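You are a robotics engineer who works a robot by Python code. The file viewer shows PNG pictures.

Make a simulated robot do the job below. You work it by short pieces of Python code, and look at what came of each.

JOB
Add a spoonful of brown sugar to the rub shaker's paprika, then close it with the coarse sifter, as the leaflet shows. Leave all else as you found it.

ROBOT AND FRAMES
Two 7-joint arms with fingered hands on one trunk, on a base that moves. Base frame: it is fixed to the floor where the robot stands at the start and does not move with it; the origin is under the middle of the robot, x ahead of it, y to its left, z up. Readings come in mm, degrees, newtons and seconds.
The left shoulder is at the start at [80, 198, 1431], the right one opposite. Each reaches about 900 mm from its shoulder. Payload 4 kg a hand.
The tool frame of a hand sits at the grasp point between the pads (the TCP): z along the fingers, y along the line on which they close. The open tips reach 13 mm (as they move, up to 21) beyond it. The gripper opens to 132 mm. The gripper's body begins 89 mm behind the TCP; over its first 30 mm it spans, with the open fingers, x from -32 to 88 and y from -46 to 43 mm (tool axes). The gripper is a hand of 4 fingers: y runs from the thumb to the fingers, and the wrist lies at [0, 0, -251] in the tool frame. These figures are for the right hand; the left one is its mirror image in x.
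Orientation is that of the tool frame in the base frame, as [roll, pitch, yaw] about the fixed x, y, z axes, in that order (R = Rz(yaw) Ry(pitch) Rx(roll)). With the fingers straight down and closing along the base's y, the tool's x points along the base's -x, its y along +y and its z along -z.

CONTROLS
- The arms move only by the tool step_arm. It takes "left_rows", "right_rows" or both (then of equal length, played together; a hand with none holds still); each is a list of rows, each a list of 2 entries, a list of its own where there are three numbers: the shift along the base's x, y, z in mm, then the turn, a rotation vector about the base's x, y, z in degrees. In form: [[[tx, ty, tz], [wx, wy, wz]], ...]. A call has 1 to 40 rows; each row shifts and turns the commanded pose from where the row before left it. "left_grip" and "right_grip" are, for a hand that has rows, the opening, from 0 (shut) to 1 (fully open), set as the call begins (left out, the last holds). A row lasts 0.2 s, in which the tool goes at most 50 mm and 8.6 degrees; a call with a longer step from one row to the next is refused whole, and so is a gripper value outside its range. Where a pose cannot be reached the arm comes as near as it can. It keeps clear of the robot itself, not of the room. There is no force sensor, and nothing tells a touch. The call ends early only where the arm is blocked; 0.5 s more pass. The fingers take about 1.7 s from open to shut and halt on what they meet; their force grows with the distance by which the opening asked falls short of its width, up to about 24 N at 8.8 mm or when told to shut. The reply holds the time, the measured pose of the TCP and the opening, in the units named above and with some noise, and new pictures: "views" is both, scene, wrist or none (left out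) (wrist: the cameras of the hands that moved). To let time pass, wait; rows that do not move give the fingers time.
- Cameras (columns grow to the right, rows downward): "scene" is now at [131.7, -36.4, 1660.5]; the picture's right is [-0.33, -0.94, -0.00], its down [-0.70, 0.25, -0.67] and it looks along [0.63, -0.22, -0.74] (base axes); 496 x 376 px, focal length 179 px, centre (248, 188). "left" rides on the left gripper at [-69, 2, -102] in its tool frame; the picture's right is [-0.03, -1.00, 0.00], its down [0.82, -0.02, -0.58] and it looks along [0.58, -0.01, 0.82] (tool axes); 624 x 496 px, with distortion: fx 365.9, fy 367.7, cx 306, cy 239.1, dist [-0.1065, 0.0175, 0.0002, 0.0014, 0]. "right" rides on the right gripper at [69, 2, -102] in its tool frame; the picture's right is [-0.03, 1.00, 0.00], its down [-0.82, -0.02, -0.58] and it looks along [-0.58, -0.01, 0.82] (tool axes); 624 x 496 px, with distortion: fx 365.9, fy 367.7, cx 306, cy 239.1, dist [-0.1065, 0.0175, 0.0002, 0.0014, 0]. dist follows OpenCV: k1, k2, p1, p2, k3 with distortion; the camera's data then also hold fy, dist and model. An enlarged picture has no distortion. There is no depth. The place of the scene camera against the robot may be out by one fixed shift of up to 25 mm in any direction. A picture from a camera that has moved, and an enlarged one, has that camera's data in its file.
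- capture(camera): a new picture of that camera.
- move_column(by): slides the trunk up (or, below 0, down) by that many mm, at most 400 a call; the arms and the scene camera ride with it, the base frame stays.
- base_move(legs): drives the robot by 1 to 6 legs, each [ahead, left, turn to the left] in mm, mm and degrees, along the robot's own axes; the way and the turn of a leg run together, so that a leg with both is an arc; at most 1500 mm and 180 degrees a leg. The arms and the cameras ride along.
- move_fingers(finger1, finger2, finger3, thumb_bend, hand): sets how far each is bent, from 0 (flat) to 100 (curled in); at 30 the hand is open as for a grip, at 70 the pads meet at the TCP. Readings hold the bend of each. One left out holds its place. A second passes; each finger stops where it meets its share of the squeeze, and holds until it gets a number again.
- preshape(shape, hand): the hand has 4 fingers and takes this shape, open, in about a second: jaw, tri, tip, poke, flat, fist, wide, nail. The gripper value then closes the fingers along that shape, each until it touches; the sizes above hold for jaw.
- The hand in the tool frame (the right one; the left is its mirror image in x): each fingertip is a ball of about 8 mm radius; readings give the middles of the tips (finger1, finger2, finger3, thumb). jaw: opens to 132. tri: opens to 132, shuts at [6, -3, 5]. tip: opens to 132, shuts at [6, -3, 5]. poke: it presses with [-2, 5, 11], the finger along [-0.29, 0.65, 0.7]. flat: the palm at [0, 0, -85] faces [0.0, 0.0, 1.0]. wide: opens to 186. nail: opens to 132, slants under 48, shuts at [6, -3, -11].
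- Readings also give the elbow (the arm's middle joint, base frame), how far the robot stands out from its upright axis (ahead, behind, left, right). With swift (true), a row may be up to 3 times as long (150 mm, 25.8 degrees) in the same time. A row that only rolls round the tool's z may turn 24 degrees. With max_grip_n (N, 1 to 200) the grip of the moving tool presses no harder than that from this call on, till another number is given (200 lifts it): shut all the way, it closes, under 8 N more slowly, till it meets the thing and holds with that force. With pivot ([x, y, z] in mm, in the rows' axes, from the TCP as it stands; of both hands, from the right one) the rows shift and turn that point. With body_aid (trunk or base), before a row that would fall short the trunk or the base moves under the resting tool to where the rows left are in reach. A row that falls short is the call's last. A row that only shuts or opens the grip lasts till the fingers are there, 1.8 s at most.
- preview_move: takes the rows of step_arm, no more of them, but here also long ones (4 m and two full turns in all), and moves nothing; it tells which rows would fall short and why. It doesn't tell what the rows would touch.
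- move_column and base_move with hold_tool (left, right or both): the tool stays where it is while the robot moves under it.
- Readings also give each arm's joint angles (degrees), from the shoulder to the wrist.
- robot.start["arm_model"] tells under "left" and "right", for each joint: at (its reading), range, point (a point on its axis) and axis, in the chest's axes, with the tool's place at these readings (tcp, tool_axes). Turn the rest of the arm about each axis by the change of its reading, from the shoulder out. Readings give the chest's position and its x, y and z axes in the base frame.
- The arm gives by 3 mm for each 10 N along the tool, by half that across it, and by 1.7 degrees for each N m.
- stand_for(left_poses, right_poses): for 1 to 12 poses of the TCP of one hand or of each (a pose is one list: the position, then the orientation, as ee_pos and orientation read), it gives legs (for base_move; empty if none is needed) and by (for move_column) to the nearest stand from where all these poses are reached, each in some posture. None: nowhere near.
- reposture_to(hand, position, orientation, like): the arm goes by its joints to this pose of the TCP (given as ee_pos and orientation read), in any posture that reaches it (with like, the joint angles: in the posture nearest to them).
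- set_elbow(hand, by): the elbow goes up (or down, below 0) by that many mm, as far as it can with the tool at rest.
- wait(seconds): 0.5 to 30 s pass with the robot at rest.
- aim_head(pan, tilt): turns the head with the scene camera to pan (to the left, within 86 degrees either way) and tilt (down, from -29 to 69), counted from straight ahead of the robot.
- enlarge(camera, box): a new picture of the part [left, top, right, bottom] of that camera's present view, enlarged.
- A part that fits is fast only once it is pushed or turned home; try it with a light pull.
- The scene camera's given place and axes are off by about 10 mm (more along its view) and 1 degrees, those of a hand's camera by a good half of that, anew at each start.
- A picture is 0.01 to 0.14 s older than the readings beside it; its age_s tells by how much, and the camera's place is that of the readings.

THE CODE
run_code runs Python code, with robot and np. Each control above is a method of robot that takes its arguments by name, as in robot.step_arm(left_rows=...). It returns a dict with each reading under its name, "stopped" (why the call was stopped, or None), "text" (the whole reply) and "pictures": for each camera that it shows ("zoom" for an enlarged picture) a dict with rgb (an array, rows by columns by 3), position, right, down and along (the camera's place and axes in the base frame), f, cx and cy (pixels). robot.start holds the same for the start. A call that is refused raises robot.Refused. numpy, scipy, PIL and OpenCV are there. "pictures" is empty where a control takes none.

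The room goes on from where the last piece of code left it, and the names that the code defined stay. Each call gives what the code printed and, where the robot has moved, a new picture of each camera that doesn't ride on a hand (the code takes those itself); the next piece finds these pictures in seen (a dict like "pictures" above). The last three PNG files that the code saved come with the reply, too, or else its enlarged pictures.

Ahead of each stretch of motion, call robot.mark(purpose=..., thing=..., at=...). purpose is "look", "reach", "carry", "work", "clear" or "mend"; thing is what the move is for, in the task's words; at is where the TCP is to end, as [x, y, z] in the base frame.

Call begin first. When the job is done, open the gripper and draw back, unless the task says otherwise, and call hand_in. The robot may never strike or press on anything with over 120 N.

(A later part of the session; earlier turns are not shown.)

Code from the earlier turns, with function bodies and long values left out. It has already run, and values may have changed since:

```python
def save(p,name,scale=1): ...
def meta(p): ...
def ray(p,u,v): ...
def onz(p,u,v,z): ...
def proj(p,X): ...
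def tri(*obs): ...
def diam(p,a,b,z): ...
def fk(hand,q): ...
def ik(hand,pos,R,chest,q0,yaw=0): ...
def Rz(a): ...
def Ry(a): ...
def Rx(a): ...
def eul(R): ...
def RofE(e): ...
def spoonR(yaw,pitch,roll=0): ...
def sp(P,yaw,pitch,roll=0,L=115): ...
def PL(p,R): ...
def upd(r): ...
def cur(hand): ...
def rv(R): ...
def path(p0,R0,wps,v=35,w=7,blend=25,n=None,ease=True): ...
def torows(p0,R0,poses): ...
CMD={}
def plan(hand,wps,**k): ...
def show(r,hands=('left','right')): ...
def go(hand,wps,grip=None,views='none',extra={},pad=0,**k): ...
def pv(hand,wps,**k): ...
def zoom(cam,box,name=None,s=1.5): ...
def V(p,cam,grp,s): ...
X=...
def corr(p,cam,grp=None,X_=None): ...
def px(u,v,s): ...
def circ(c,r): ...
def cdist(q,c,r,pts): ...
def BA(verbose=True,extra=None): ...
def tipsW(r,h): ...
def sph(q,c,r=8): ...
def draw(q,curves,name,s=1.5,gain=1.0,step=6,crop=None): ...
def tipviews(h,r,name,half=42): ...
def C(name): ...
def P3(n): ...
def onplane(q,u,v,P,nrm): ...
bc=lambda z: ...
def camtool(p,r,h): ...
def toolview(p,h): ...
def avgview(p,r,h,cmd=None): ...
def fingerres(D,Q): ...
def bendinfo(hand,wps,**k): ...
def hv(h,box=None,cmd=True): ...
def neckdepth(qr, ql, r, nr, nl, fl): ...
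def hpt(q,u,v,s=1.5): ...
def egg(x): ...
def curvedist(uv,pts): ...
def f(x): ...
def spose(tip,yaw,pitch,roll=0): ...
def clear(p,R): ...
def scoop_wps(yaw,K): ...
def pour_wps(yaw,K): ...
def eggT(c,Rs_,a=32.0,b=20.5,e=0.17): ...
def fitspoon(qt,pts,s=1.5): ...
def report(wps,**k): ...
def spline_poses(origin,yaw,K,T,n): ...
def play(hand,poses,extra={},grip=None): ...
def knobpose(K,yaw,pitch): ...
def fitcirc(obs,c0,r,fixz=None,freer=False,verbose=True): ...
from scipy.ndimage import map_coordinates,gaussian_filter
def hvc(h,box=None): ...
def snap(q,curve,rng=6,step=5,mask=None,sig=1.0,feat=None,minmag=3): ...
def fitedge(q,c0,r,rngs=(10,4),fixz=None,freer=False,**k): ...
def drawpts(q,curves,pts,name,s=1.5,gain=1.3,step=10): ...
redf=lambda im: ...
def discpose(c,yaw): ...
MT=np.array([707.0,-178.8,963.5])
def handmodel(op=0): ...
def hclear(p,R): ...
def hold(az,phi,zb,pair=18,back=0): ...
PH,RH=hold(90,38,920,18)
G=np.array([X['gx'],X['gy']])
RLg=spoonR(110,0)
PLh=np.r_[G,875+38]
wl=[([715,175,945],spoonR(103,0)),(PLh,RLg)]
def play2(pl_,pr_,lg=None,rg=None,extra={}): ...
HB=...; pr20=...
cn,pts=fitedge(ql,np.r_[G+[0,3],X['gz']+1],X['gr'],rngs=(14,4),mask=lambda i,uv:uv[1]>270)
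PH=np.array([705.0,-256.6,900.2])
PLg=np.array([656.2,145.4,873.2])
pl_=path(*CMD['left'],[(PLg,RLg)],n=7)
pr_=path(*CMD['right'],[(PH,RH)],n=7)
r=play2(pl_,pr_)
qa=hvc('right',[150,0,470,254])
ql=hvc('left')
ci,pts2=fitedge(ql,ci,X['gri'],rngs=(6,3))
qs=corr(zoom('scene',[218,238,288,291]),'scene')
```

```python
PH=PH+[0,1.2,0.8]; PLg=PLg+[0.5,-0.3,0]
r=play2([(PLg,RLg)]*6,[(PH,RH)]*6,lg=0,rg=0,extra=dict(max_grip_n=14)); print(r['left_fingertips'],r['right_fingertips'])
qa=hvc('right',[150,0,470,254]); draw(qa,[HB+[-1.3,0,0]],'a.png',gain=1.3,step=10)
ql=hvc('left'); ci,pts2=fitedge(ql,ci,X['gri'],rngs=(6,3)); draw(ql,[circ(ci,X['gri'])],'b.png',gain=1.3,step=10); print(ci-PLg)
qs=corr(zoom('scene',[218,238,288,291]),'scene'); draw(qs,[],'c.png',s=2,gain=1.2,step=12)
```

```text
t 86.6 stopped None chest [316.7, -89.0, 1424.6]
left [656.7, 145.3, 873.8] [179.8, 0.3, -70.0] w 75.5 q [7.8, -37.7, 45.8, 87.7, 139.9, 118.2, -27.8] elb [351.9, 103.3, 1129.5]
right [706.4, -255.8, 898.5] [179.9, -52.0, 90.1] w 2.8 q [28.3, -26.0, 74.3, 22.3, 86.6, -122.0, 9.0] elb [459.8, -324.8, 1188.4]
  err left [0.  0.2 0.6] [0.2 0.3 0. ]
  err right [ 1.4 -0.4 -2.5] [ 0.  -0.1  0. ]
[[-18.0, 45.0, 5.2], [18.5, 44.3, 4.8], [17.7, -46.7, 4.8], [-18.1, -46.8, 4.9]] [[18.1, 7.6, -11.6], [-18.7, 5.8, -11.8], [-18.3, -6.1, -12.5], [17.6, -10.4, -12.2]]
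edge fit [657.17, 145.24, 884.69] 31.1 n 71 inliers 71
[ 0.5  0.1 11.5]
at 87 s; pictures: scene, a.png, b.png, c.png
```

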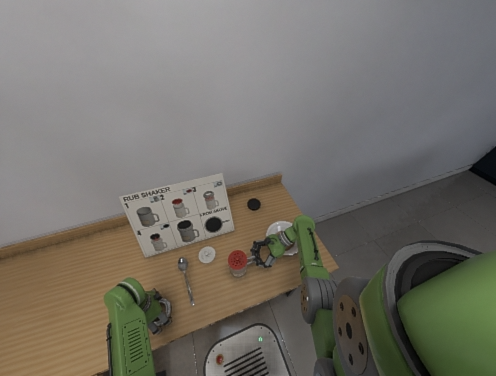

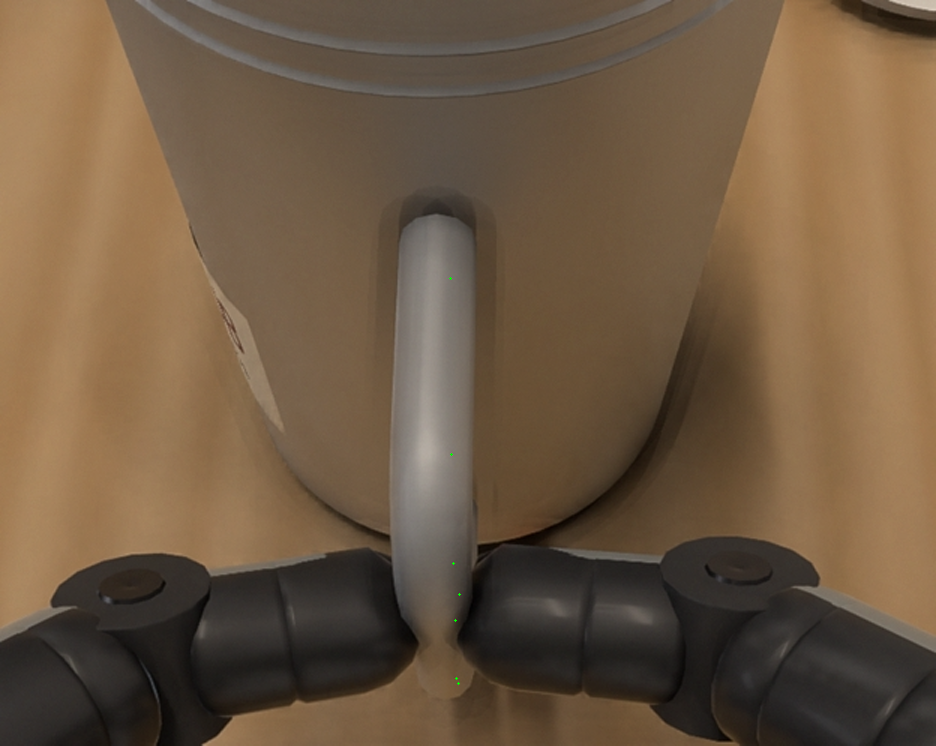

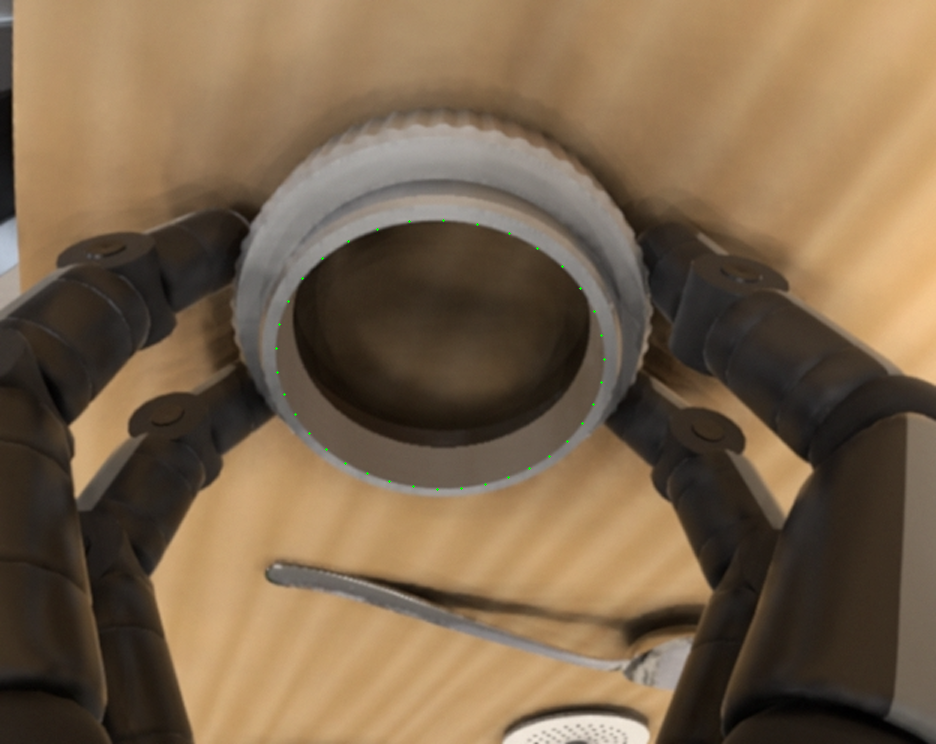

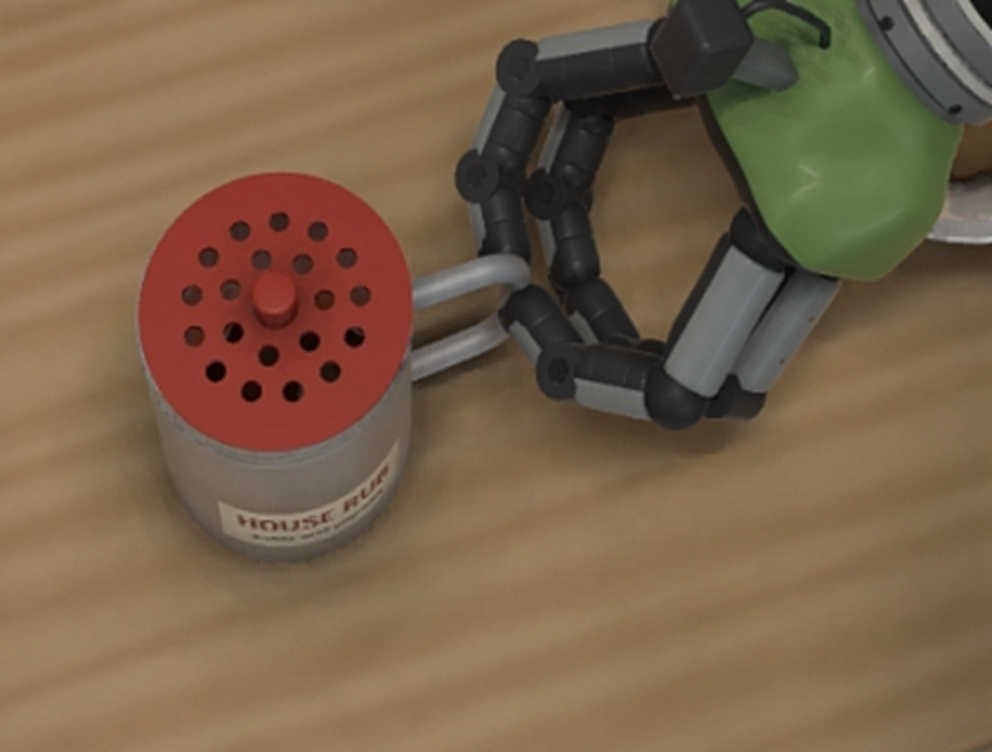

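```python
RT=RLg.T@(ci-PLg); print('neck top in tool',RT)
Y0=230; Mx=np.array([707.0,-179.3])
wl=[(PLg+[4,-3,22],RLg),([700,70,945],spoonR(140,0)),([716,-75,1004],spoonR(195,0)),(np.r_[Mx,1004],spoonR(Y0,0)),(np.r_[Mx,992],spoonR(Y0,0))]
bendinfo('left',wl,v=30,w=8,blend=18); rr=pv('left',wl,v=30,w=8,blend=18)
```

```text
neck top in tool [  0.   -0.5 -11.5]
[658.5 143.8 882.8] [  7.5 -38.1  47.   88.1 139.1 119.9 -28.4] 0.0
[663.9 136.  898.2] [  5.7 -38.2  49.   88.7 136.9 123.7 -26.2] 0.0
[673.5 118.6 911.4] [  1.9 -36.8  49.9  88.8 134.5 127.6 -17.6] 0.0
[683.3 100.6 923.9] [ -1.7 -35.   50.6  88.6 132.  131.4  -9. ] 0.0
[693.2  82.5 936.4] [ -5.1 -32.9  51.3  87.9 129.3 135.4  -0.7] 0.0
[700.3  63.8 947.3] [ -8.5 -30.9  51.8  87.4 126.8 139.    7.6] 0.0
[702.9  44.1 955.5] [-12.  -29.3  51.6  87.5 124.5 142.1  16.3] 0.0
[705.   24.3 963.6] [-15.3 -27.5  51.5  87.3 122.1 145.2  24.7] 0.0
[707.2   4.5 971.7] [-18.6 -25.4  51.3  86.9 119.5 148.4  32.9] 0.0
[709.4 -15.3 979.7] [-21.6 -23.1  51.1  86.1 116.8 151.6  40.8] 0.0
[711.6 -35.1 987.8] [-24.5 -20.7  51.   85.  114.  154.9  48.4] 0.0
[713.8 -54.9 995.8] [-27.3 -18.1  50.8  83.7 111.1 158.2  55.7] 0.0
[ 715.3  -75.1 1002.6] [-30.  -15.2  50.1  82.4 108.3 161.3  63.1] 0.0
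[ 714.1  -97.1 1004. ] [-32.9 -11.7  47.3  82.2 106.6 163.   72. ] 0.0
[ 712.2 -119.4 1004. ] [-35.8  -8.4  44.7  81.4 106.7 163.   82.4] 0.0
[ 710.2 -141.8 1004. ] [-38.6  -4.6  41.5  80.9 106.7 163.   92.6] 0.0
[ 708.3 -164.2 1004. ] [-41.1  -0.4  37.5  80.6 106.7 163.  102.7] 0.0
[ 707.1 -178.  1000.3] [-42.7   3.1  32.9  81.5 107.7 161.9 109.9] 0.0
[ 707.  -179.3  992. ] [-42.8   4.4  29.4  83.  110.1 159.3 112.9] 0.0
every row is in reach
left fingertips at the last pose, as now bent (base frame): [[730.0, -221.0, 987.0], [753.0, -193.0, 987.0], [684.0, -135.0, 987.0], [660.0, -162.0, 987.0]]
at 87 s; pictures: scene
```

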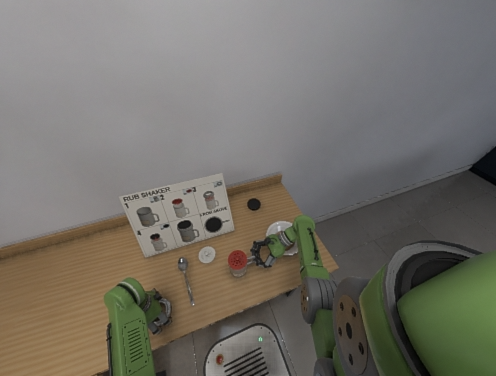

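```python
wl=[(PLg+[4,-3,22],RLg),([700,70,945],spoonR(140,0)),([716,-70,1000],spoonR(195,0)),(np.r_[Mx,1001],spoonR(Y0,0)),(np.r_[Mx,990],spoonR(Y0,0))]
robot.mark(purpose='carry',thing='ring (onto the rub shaker)',at=[707,-179,972])
r=go('left',wl,v=28,w=7.5,blend=18); print(r['left_fingertips'])
if not r['stopped']:
    p,R=CMD['left']
    ql=hvc('left'); cr_,pts2=fitedge(ql,p+R@RT,X['gri'],rngs=(6,3)); draw(ql,[circ(cr_,X['gri']),circ(np.r_[Mx,965],38.1),circ(np.r_[Mx,975.5],6.7)],'a.png',gain=1.3,step=10); print(R.T@(cr_-p))
    qs=corr(zoom('scene',[203,232,283,293]),'scene'); draw(qs,[],'b.png',s=2,gain=1.2,step=12)
    qa=hvc('right',[150,0,470,254]); draw(qa,[],'c.png',gain=1.3,step=10)
```

```text
t 91.7 stopped None chest [318.2, -90.4, 1432.0]
left [706.4, -175.4, 988.0] [-179.8, 0.5, 50.3] w 71.5 q [-42.2, -2.3, 40.3, 74.9, 119.5, 148.9, 121.8] elb [486.9, 21.9, 1154.8]
  err [-0.6  3.9 -2. ] [-0.3  0.5  0.3] rows 20
[[-17.1, 42.9, 5.6], [17.2, 42.7, 4.4], [18.3, -43.4, 4.9], [-18.9, -44.9, 4.4]]
edge fit [706.69, -178.75, 1001.18] 31.1 n 72 inliers 72
[  0.2  -0.6 -11.2]
at 92 s; pictures: scene, a.png, b.png, c.png
```

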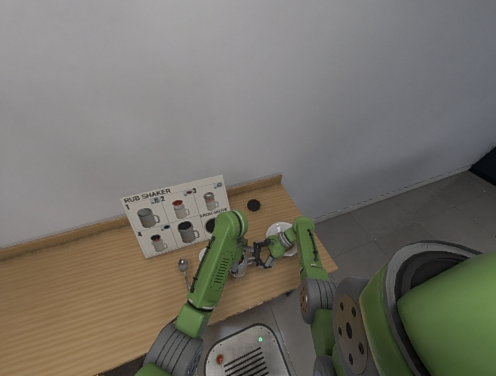

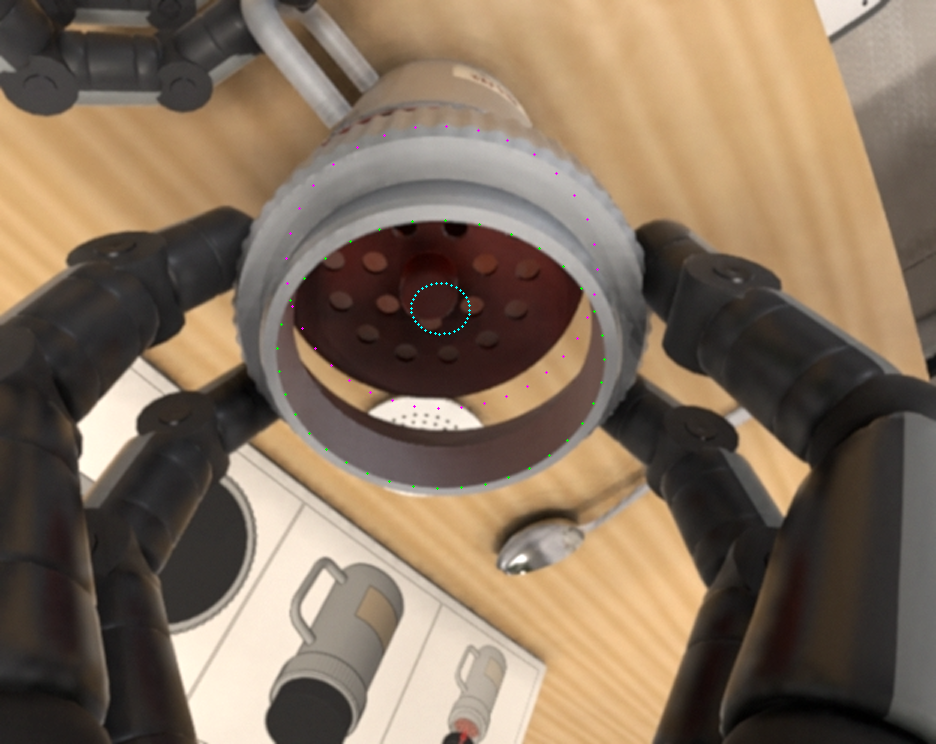

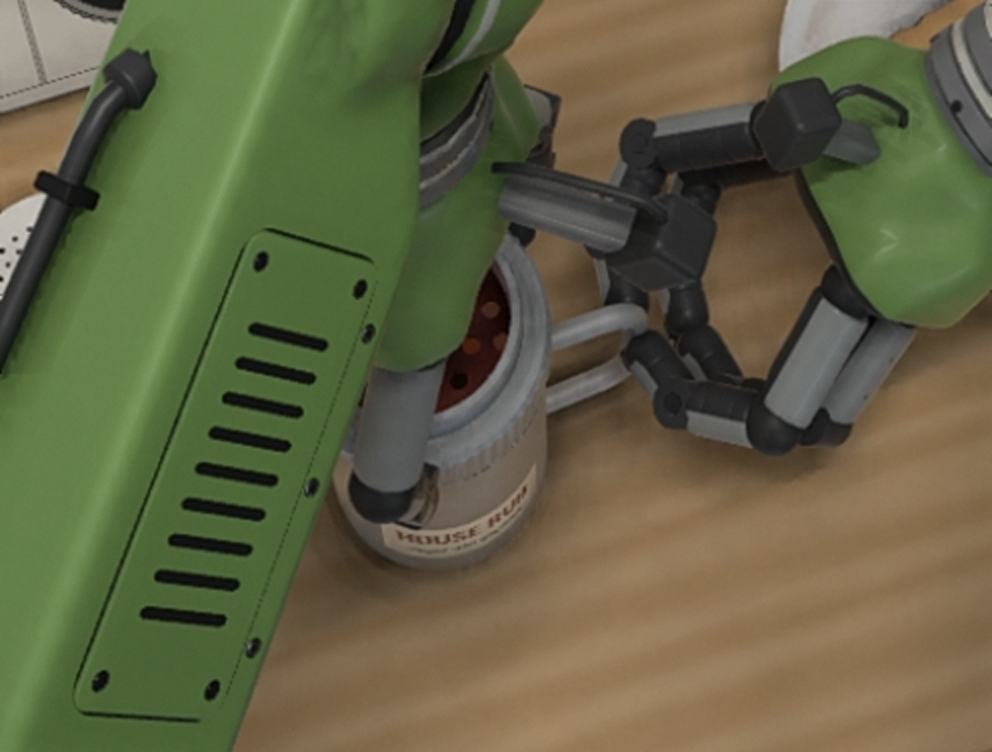

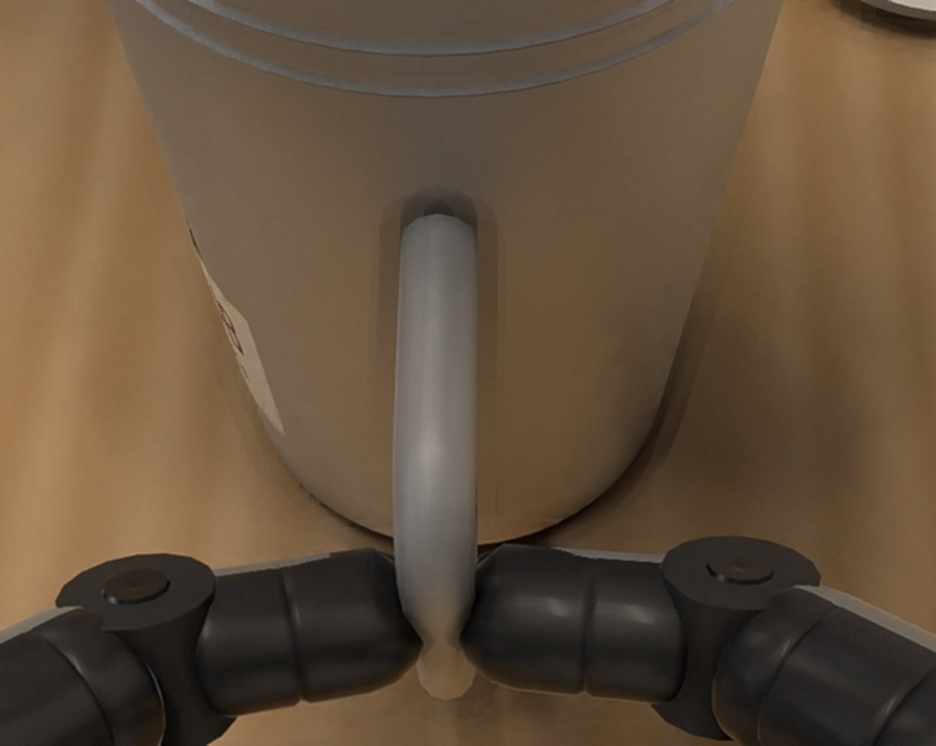

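```python
def holes(q,c,rmin,rmax,thr=12):
    im=np.asarray(q['rgb']).astype(float); return im
qz=hvc('left',[180,120,410,303]); draw(qz,[],'a.png',gain=2.0)
# hole radii from the earlier close view of the right hand
H0=[(459,235),(338,268),(582,262),(257,343),(666,333),(232,436),(694,424),(260,522),(667,512),(416,617),(513,615),(394,353),(518,346),(331,436),(591,422)]
```

```text
at 92 s; pictures: a.png
```

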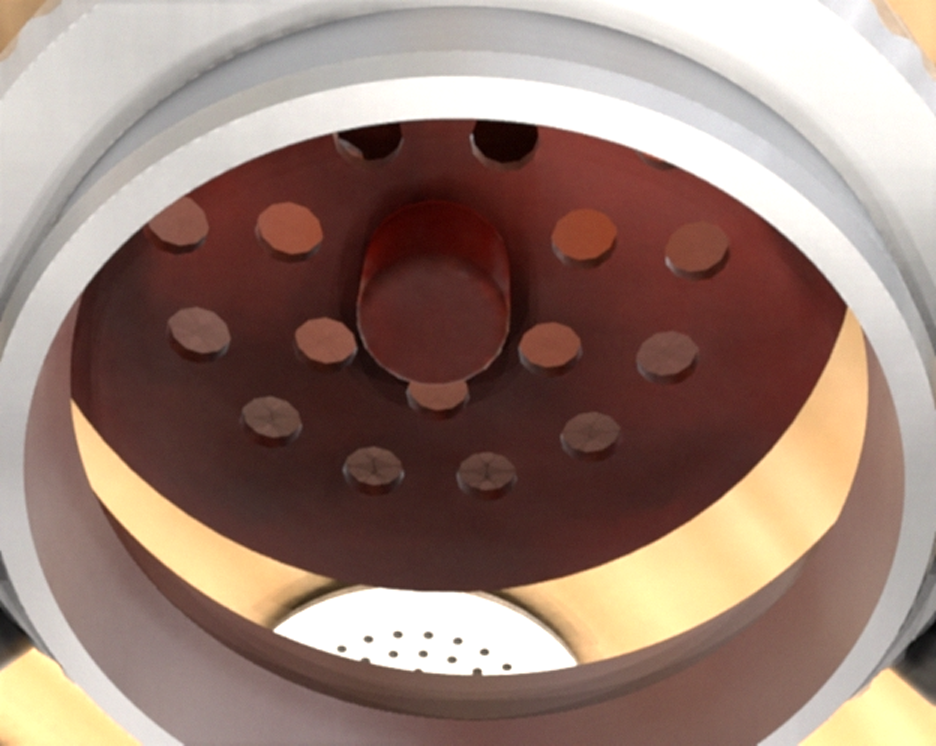

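```python
edge=[(73,402),(130,465),(210,527),(300,569),(440,591),(550,580),(660,541),(760,463),(825,370),(846,315)]
for z in (None,964,965,966): cdisc=fitcirc([(qz,edge,1.5)],[706,-182,965],38.1,fixz=z)
for z in (974,975,976): fitcirc([(qz,[(357,312),(509,316),(433,384),(380,364),(488,364)],1.5)],[706,-182,975],6.6,fixz=z)
for z in (964,965,966):
    Hh=np.array([onz(qz,*px(u,v,1.5),z) for u,v in [(368,143),(504,143),(584,241),(550,350),(438,398),(326,344),(290,233)]]); print(z,Hh.mean(0),np.linalg.norm(Hh-Hh.mean(0),axis=1).mean().round(2))
print(cr_,CMD['left'][0])
```

```text
circle [706.57, -183.99, 965.98] 38.1 rms 0.09
circle [707.64, -182.5, 964.0] 38.1 rms 0.21
circle [707.1, -183.25, 965.0] 38.1 rms 0.13
circle [706.56, -184.0, 966.0] 38.1 rms 0.09
circle [707.5, -183.05, 974.0] 6.6 rms 0.03
circle [707.09, -183.5, 975.0] 6.6 rms 0.06
circle [706.67, -183.95, 976.0] 6.6 rms 0.09
964 [ 707.6 -182.9  964. ] 13.6
965 [ 707.3 -183.2  965. ] 13.49
966 [ 706.9 -183.6  966. ] 13.38
[ 706.7 -178.7 1001.2] [ 707.  -179.3  990. ]
at 92 s; pictures: none, as the robot has not moved
```

```python
p,R=CMD['left']; P=np.array([707.4,-184.0,985.0])
r=play('left',[(p+(P-p)*t,R) for t in (0.4,0.85,1.0)])
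def ringcheck(name='a.png',zd=966.0,dz=None):
    p,R=CMD['left']; ql=hvc('left',[150,60,440,340]); c_,_=fitedge(ql,p+R@RT,X['gri'],rngs=(10,3)); print(' ring in tool',R.T@(c_-p))
    return ql,c_
ql,cr_=ringcheck()
draw(ql,[circ(cr_,X['gri']),circ([706.7,-183.8,966],38.1),circ([706.7,-183.8,976],6.6)],'a.png',gain=1.8,step=10)
qa=hvc('right',[150,0,470,254]); draw(qa,[],'c.png',gain=1.3,step=10)
```

```text
t 93.5 stopped None chest [318.3, -90.6, 1432.0]
left [708.3, -183.4, 985.1] [-179.7, 0.3, 50.3] w 71.5 q [-42.8, -0.4, 38.3, 74.4, 120.8, 147.3, 123.7] elb [489.9, 19.0, 1152.9]
  err [0.9 0.6 0.1] [-0.   0.4  0.3] rows 3
edge fit [706.98, -183.5, 996.48] 31.1 n 72 inliers 72
 ring in tool [  0.1  -0.6 -11.5]
at 93 s; pictures: scene, a.png, c.png
```

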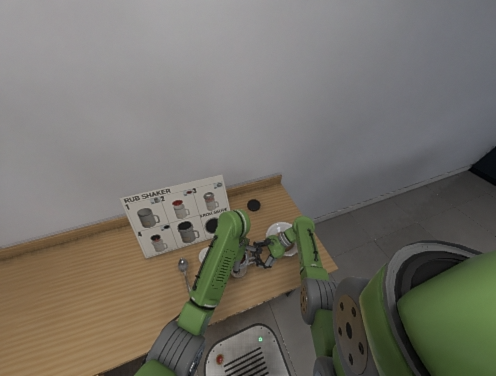

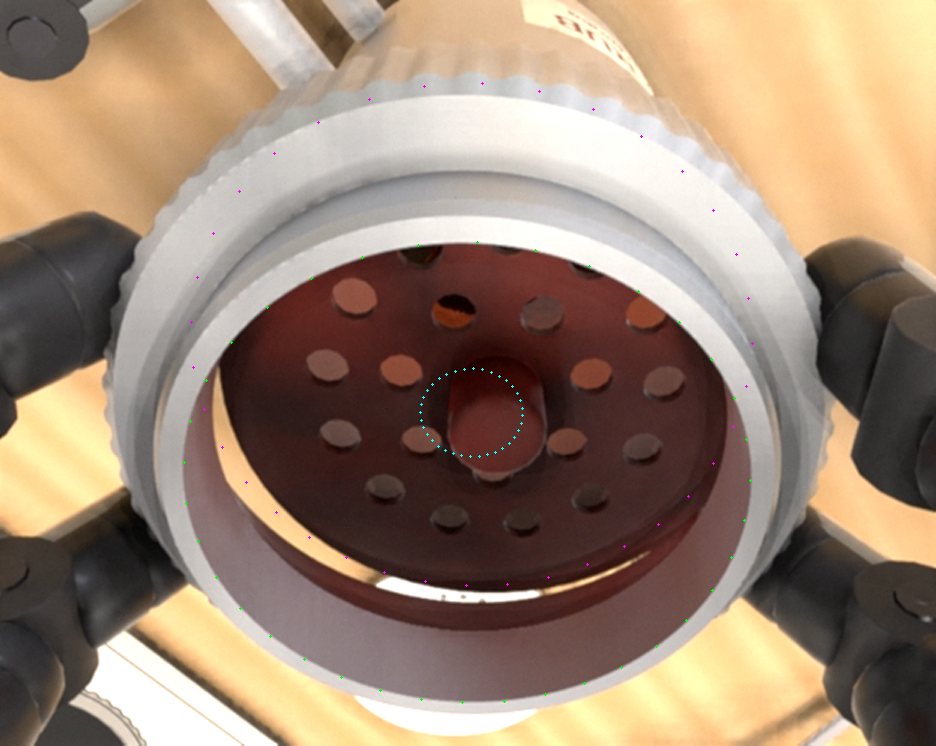

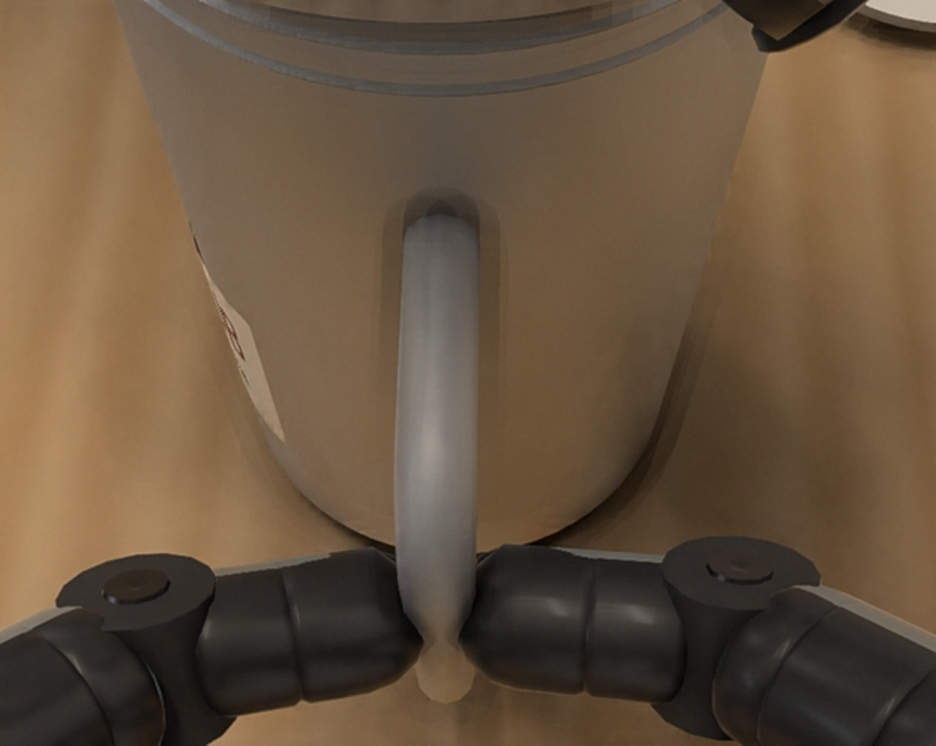

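```python
qz=hvc('left',[180,140,410,323]); draw(qz,[],'a.png',gain=2.0)
edge=[(221,370),(232,425),(270,485),(320,537),(377,575),(470,591),(540,588),(600,573),(650,551)]
for z in (None,963,964,965): cdisc=fitcirc([(ql,edge,1.5)],[706,-182,965],38.1,fixz=z)
for z in (963,964,965):
    Hh=np.array([onz(ql,*px(u,v,1.5),z) for u,v in [(453,313),(542,315),(591,376),(567,444),(492,473),(420,442),(401,372)]]); print(z,Hh.mean(0),np.linalg.norm(Hh-Hh.mean(0),axis=1).mean().round(2))
print(cr_)
```

```text
circle [705.99, -179.63, 964.66] 38.1 rms 0.27
circle [707.23, -178.63, 963.0] 38.1 rms 0.3
circle [706.48, -179.23, 964.0] 38.1 rms 0.28
circle [705.73, -179.83, 965.0] 38.1 rms 0.27
963 [ 706.9 -178.4  963. ] 13.78
964 [ 706.5 -178.9  964. ] 13.66
965 [ 706.2 -179.3  965. ] 13.55
[ 707.  -183.5  996.5]
at 93 s; pictures: a.png
```

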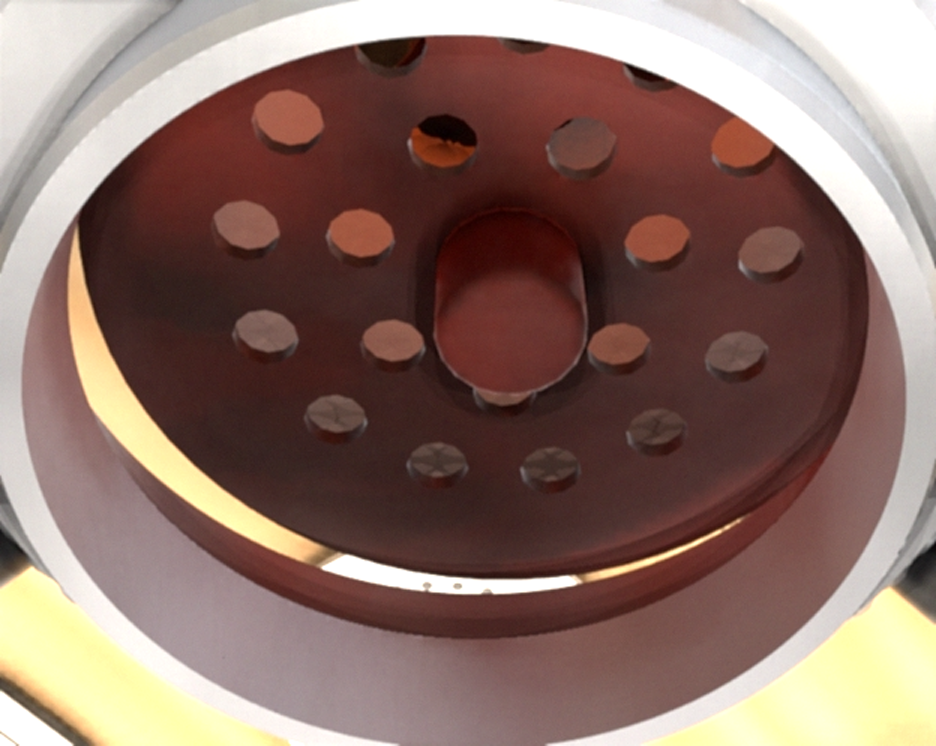

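```python
p,R=CMD['left']; P=np.array([706.8,-180.0,985.0])
r=play('left',[(p+(P-p)*0.6,R),(P,R),(P+[0,0,-1],R),(P+[0,0,-4],R),(P+[0,0,-7.5],R),(P+[0,0,-10.5],R),(P+[0,0,-11.5],R)]); print(r['left_fingertips'])
ql,cr_=ringcheck()
draw(ql,[circ(cr_,X['gri']),circ([706.2,-179.5,964.7],38.1),circ([706.2,-179.5,975],6.6)],'a.png',gain=1.8,step=10)
qa=hvc('right',[150,0,470,254]); draw(qa,[],'c.png',gain=1.3,step=10)
qs=corr(zoom('scene',[213,240,273,286]),'scene'); draw(qs,[],'b.png',s=2,gain=1.2,step=12)
```

```text
t 95.4 stopped None chest [318.4, -90.5, 1432.0]
left [706.1, -179.6, 974.8] [-179.8, 0.4, 50.4] w 71.6 q [-42.6, -0.8, 36.3, 75.9, 122.6, 145.0, 125.4] elb [487.1, 24.5, 1147.2]
  err [-0.7  0.4  1.3] [-0.2  0.4  0.4] rows 7
[[-17.1, 42.9, 5.6], [17.2, 42.7, 4.4], [18.3, -43.4, 4.9], [-18.9, -44.9, 4.4]]
edge fit [706.61, -179.07, 984.68] 31.1 n 72 inliers 72
 ring in tool [  0.6  -0.7 -11.2]
at 95 s; pictures: scene, a.png, c.png, b.png
```

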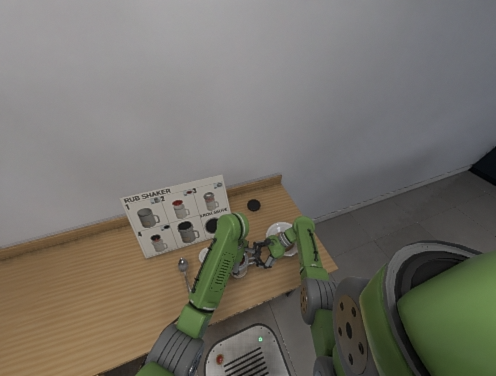

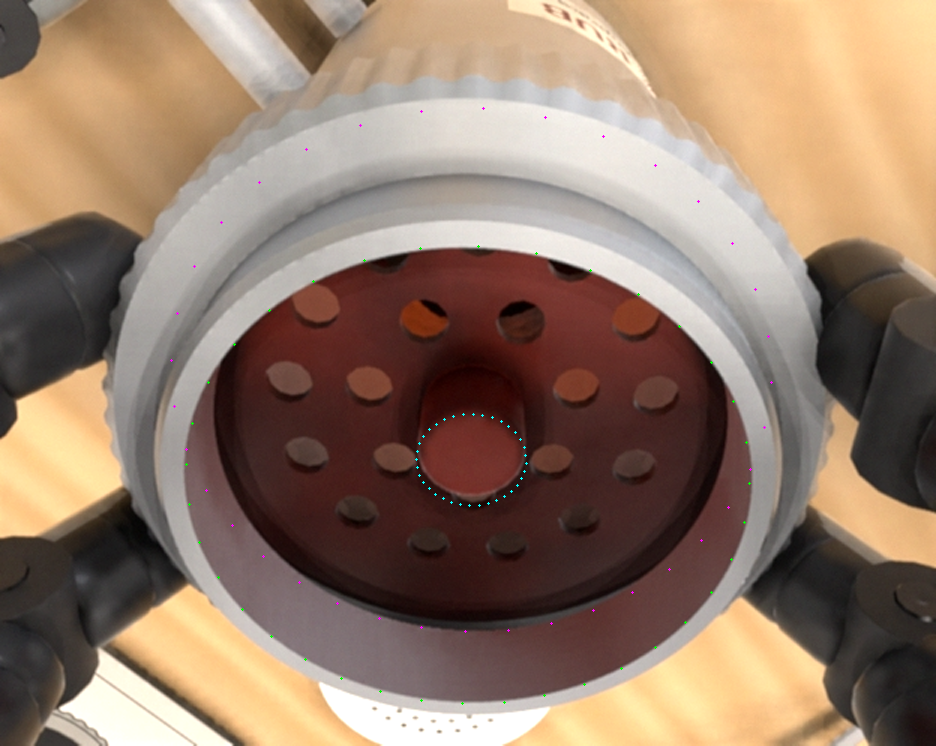

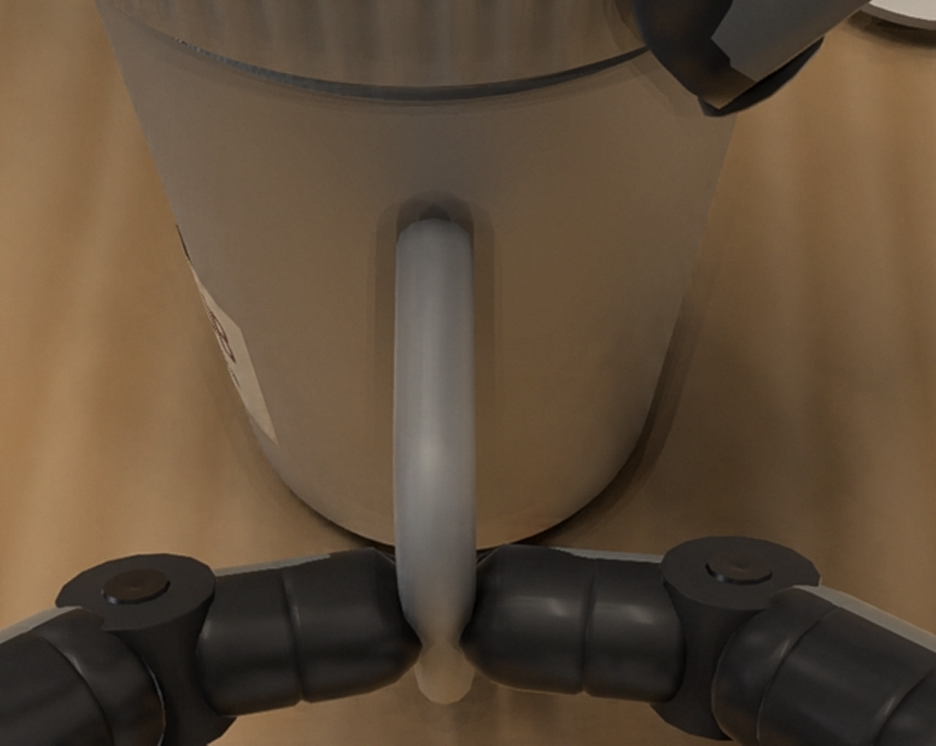

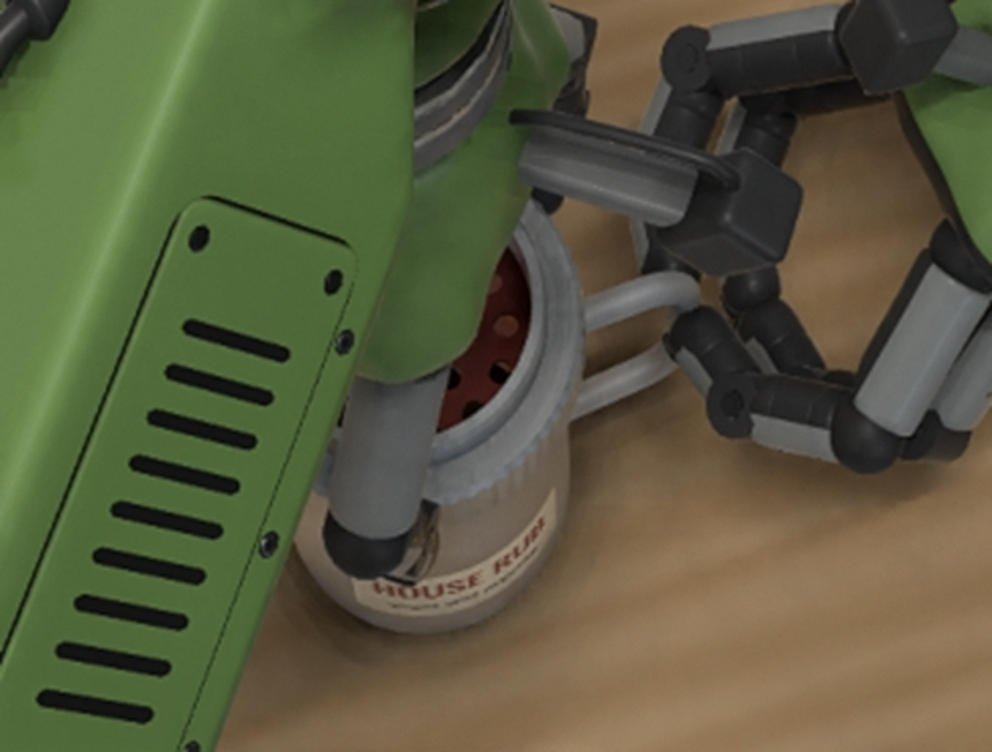

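```python
def ringedge(name=None):
    qa=hvc('right',[150,0,470,254]); im=gaussian_filter(np.asarray(qa['rgb']).astype(float).mean(2),1)
    if name: draw(qa,[],name,gain=1.5)
    prof_=im[:135,275:295].mean(1); g=np.gradient(prof_); i=np.argmin(g[20:130])+20
    # root of the handle (bright edge) as a reference on the shaker
    pr2_=np.gradient(im[135:175,283:297].mean(1)); j=np.argmax(pr2_)+135
    o,d=ray(qa,285,i); y=-180.5-43.0; z=(o+d*(y-o[1])/d[1])[2]
    print(' ring lower edge row',i,'z',round(z,2),'handle root row',j); return qa
qa=ringedge()
p,R=CMD['left']
robot.mark(purpose='work',thing='ring (seat it on the rub shaker)',at=[706.8,-180,969.5])
r=play('left',[(p+[0.3,0,-1.5],R),(p+[0.5,0,-3],R),(p+[0.5,0,-4],R)]); print(r['left_fingertips'])
qa=ringedge('c.png'); ql,cr_=ringcheck(); draw(ql,[circ(cr_,X['gri'])],'a.png',gain=1.8,step=10)
```

```text
ring lower edge row 57 z 962.57 handle root row 146
t 96.5 stopped None chest [317.1, -90.5, 1432.7]
left [707.5, -180.7, 972.2] [-179.9, 0.3, 50.2] w 71.6 q [-42.6, -0.1, 35.7, 75.5, 123.0, 144.5, 125.6] elb [489.1, 22.0, 1149.7]
  err [ 0.2 -0.7  2.7] [-0.2  0.3  0.2] rows 3
[[-18.0, 41.9, 4.6], [17.9, 40.4, 5.1], [18.3, -43.4, 4.9], [-17.8, -45.4, 5.3]]
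 ring lower edge row 63 z 961.75 handle root row 150
edge fit [706.79, -178.67, 981.12] 31.1 n 72 inliers 69
 ring in tool [  0.7  -1.2 -11.6]
at 97 s; pictures: scene, c.png, a.png
```

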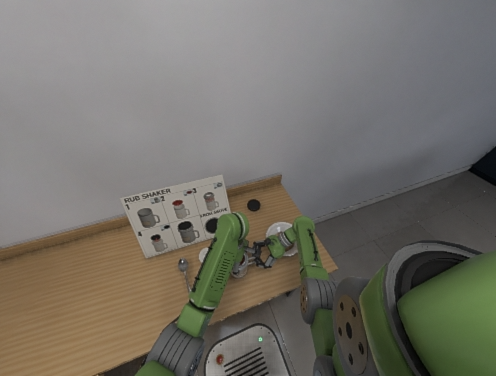

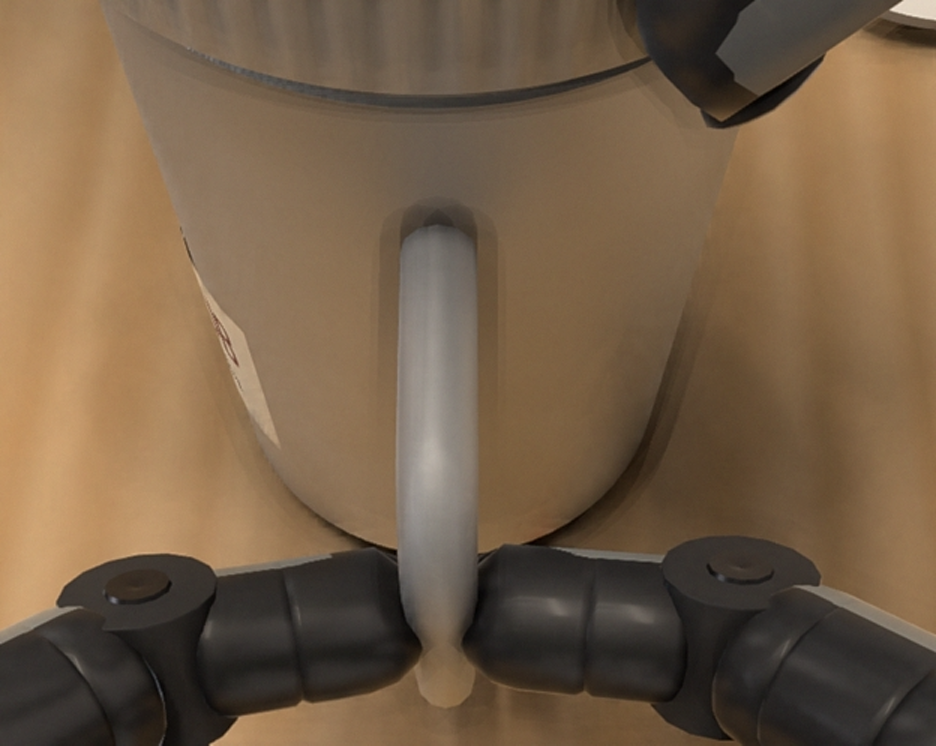

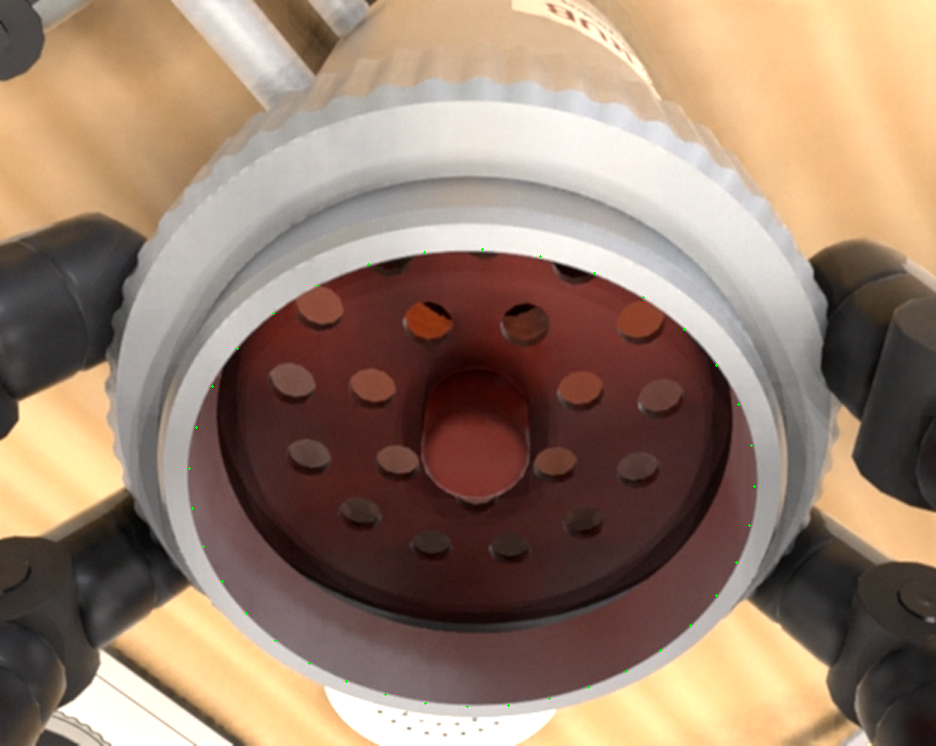

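```python
AX=None
def turn(deg,dz,step=8.0,extra={},grip=None):
    p,R=CMD['left']; piv=p+R@np.array([0.2,-0.6,0]); n=int(np.ceil(abs(deg)/step))+1
    wt=np.ones(n); wt[0]=wt[-1]=0.5; s=np.cumsum(wt)/wt.sum()
    poses=[(piv+Rz(deg*t)@(p-piv)+[0,0,dz*t],Rz(deg*t)@R) for t in s]
    return play('left',poses,extra=extra,grip=grip)
def holeang(q,zd):
    # centre and turn of the sifter's holes, from the blobs
    return None
robot.mark(purpose='work',thing='ring (screw it down)',at=[707,-180,966])
r=turn(-96,-0.5); print(r['left_fingertips'])
qa=ringedge('c.png'); ql,cr_=ringcheck(); draw(ql,[circ(cr_,X['gri'])],'a.png',gain=1.8,step=10)
```

```text
t 99.6 stopped None chest [317.3, -90.9, 1432.6]
left [706.7, -181.1, 972.3] [179.8, -0.1, -45.7] w 71.5 q [-42.7, -6.4, 49.0, 65.0, 128.4, 137.2, 35.2] elb [484.5, 24.4, 1164.6]
  err [ 0.3 -1.4  3.3] [-0.2  0.1  0.3] rows 13
[[-18.6, 43.2, 4.8], [18.5, 42.8, 6.0], [18.3, -43.4, 4.9], [-18.1, -45.0, 4.8]]
 ring lower edge row 67 z 961.2 handle root row 148
edge fit [706.87, -178.99, 981.36] 31.1 n 72 inliers 72
 ring in tool [ -0.2  -0.9 -12.4]
at 100 s; pictures: scene, c.png, a.png
```

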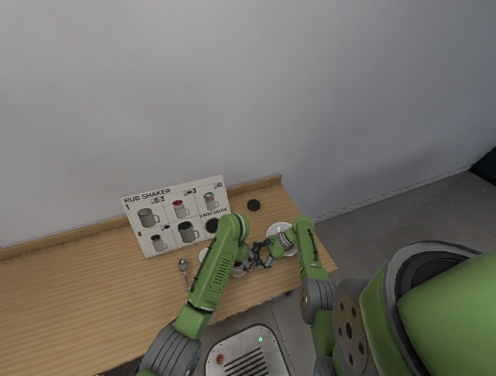

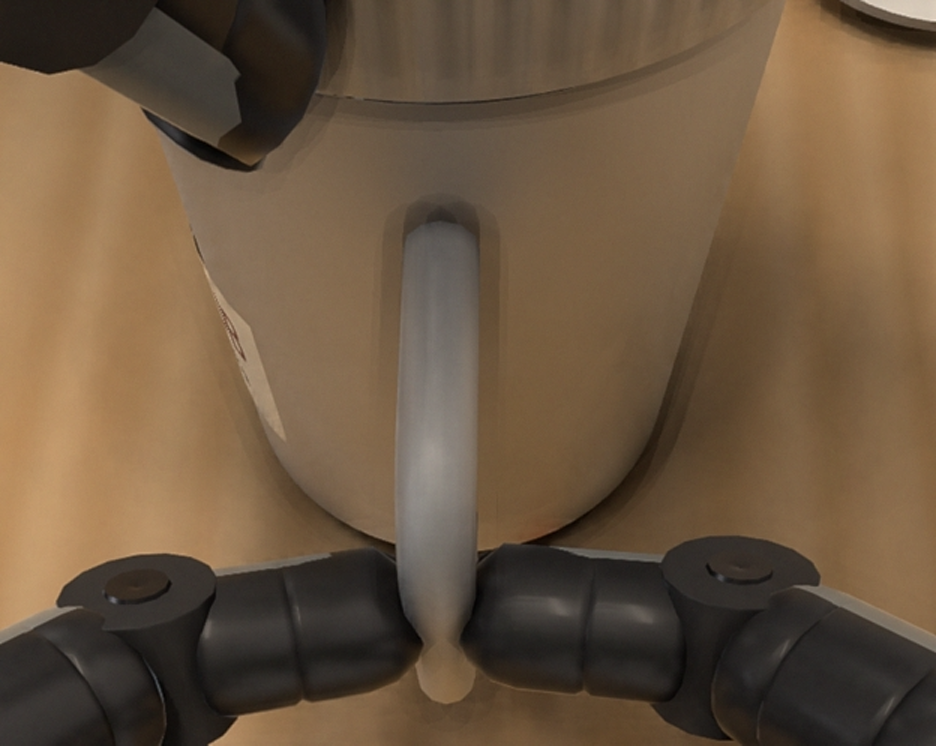

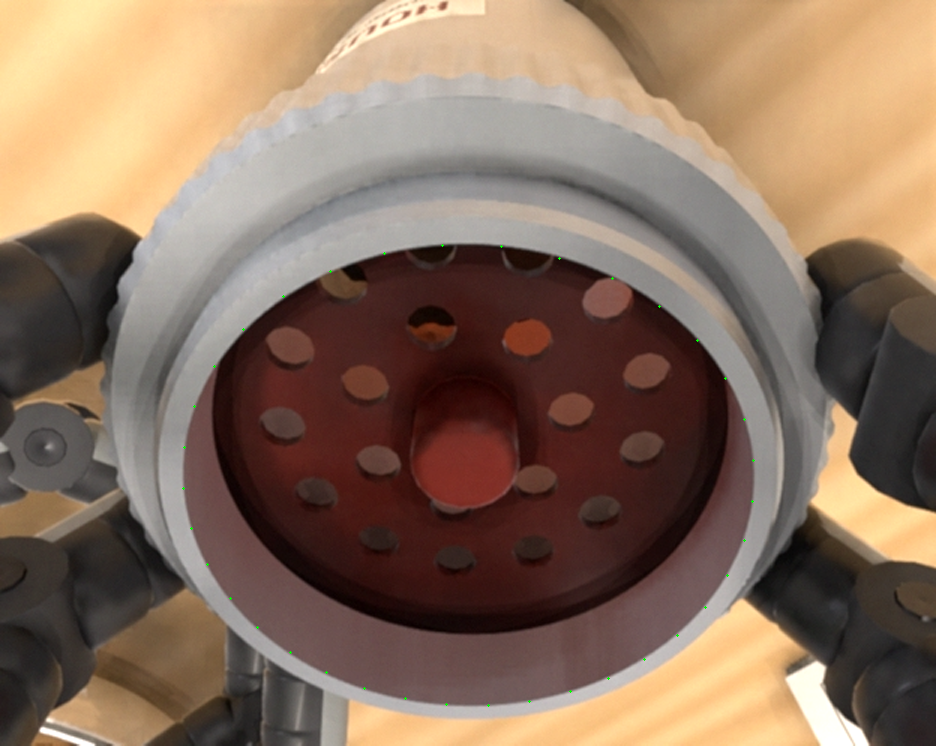

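```python
r=turn(-96,-0.3); print(r['left_fingertips'],r['right_fingertips'],r['right_ee_pos'])
qa=ringedge('c.png'); ql,cr_=ringcheck(); draw(ql,[circ(cr_,X['gri'])],'a.png',gain=1.8,step=10)
```

```text
t 102.7 stopped None chest [317.5, -90.5, 1432.7]
left [708.2, -178.4, 971.7] [-179.5, -0.3, -141.7] w 71.8 q [-42.4, -13.2, 63.9, 52.1, 134.5, 128.2, -55.0] elb [481.8, 29.6, 1190.9]
  err [1.4 0.5 3. ] [-0.6 -0.1  0.3] rows 13
[[-18.6, 43.2, 4.8], [18.5, 42.8, 6.0], [18.3, -43.4, 4.9], [-18.1, -45.0, 4.8]] [[18.1, 7.6, -11.6], [-18.7, 5.8, -11.8], [-18.3, -6.1, -12.5], [18.0, -12.0, -11.4]] [707.6, -255.2, 900.1]
 ring lower edge row 70 z 960.86 handle root row 150
edge fit [707.63, -179.25, 981.19] 31.1 n 72 inliers 72
 ring in tool [ -0.4  -0.8 -12.5]
at 103 s; pictures: scene, c.png, a.png
```

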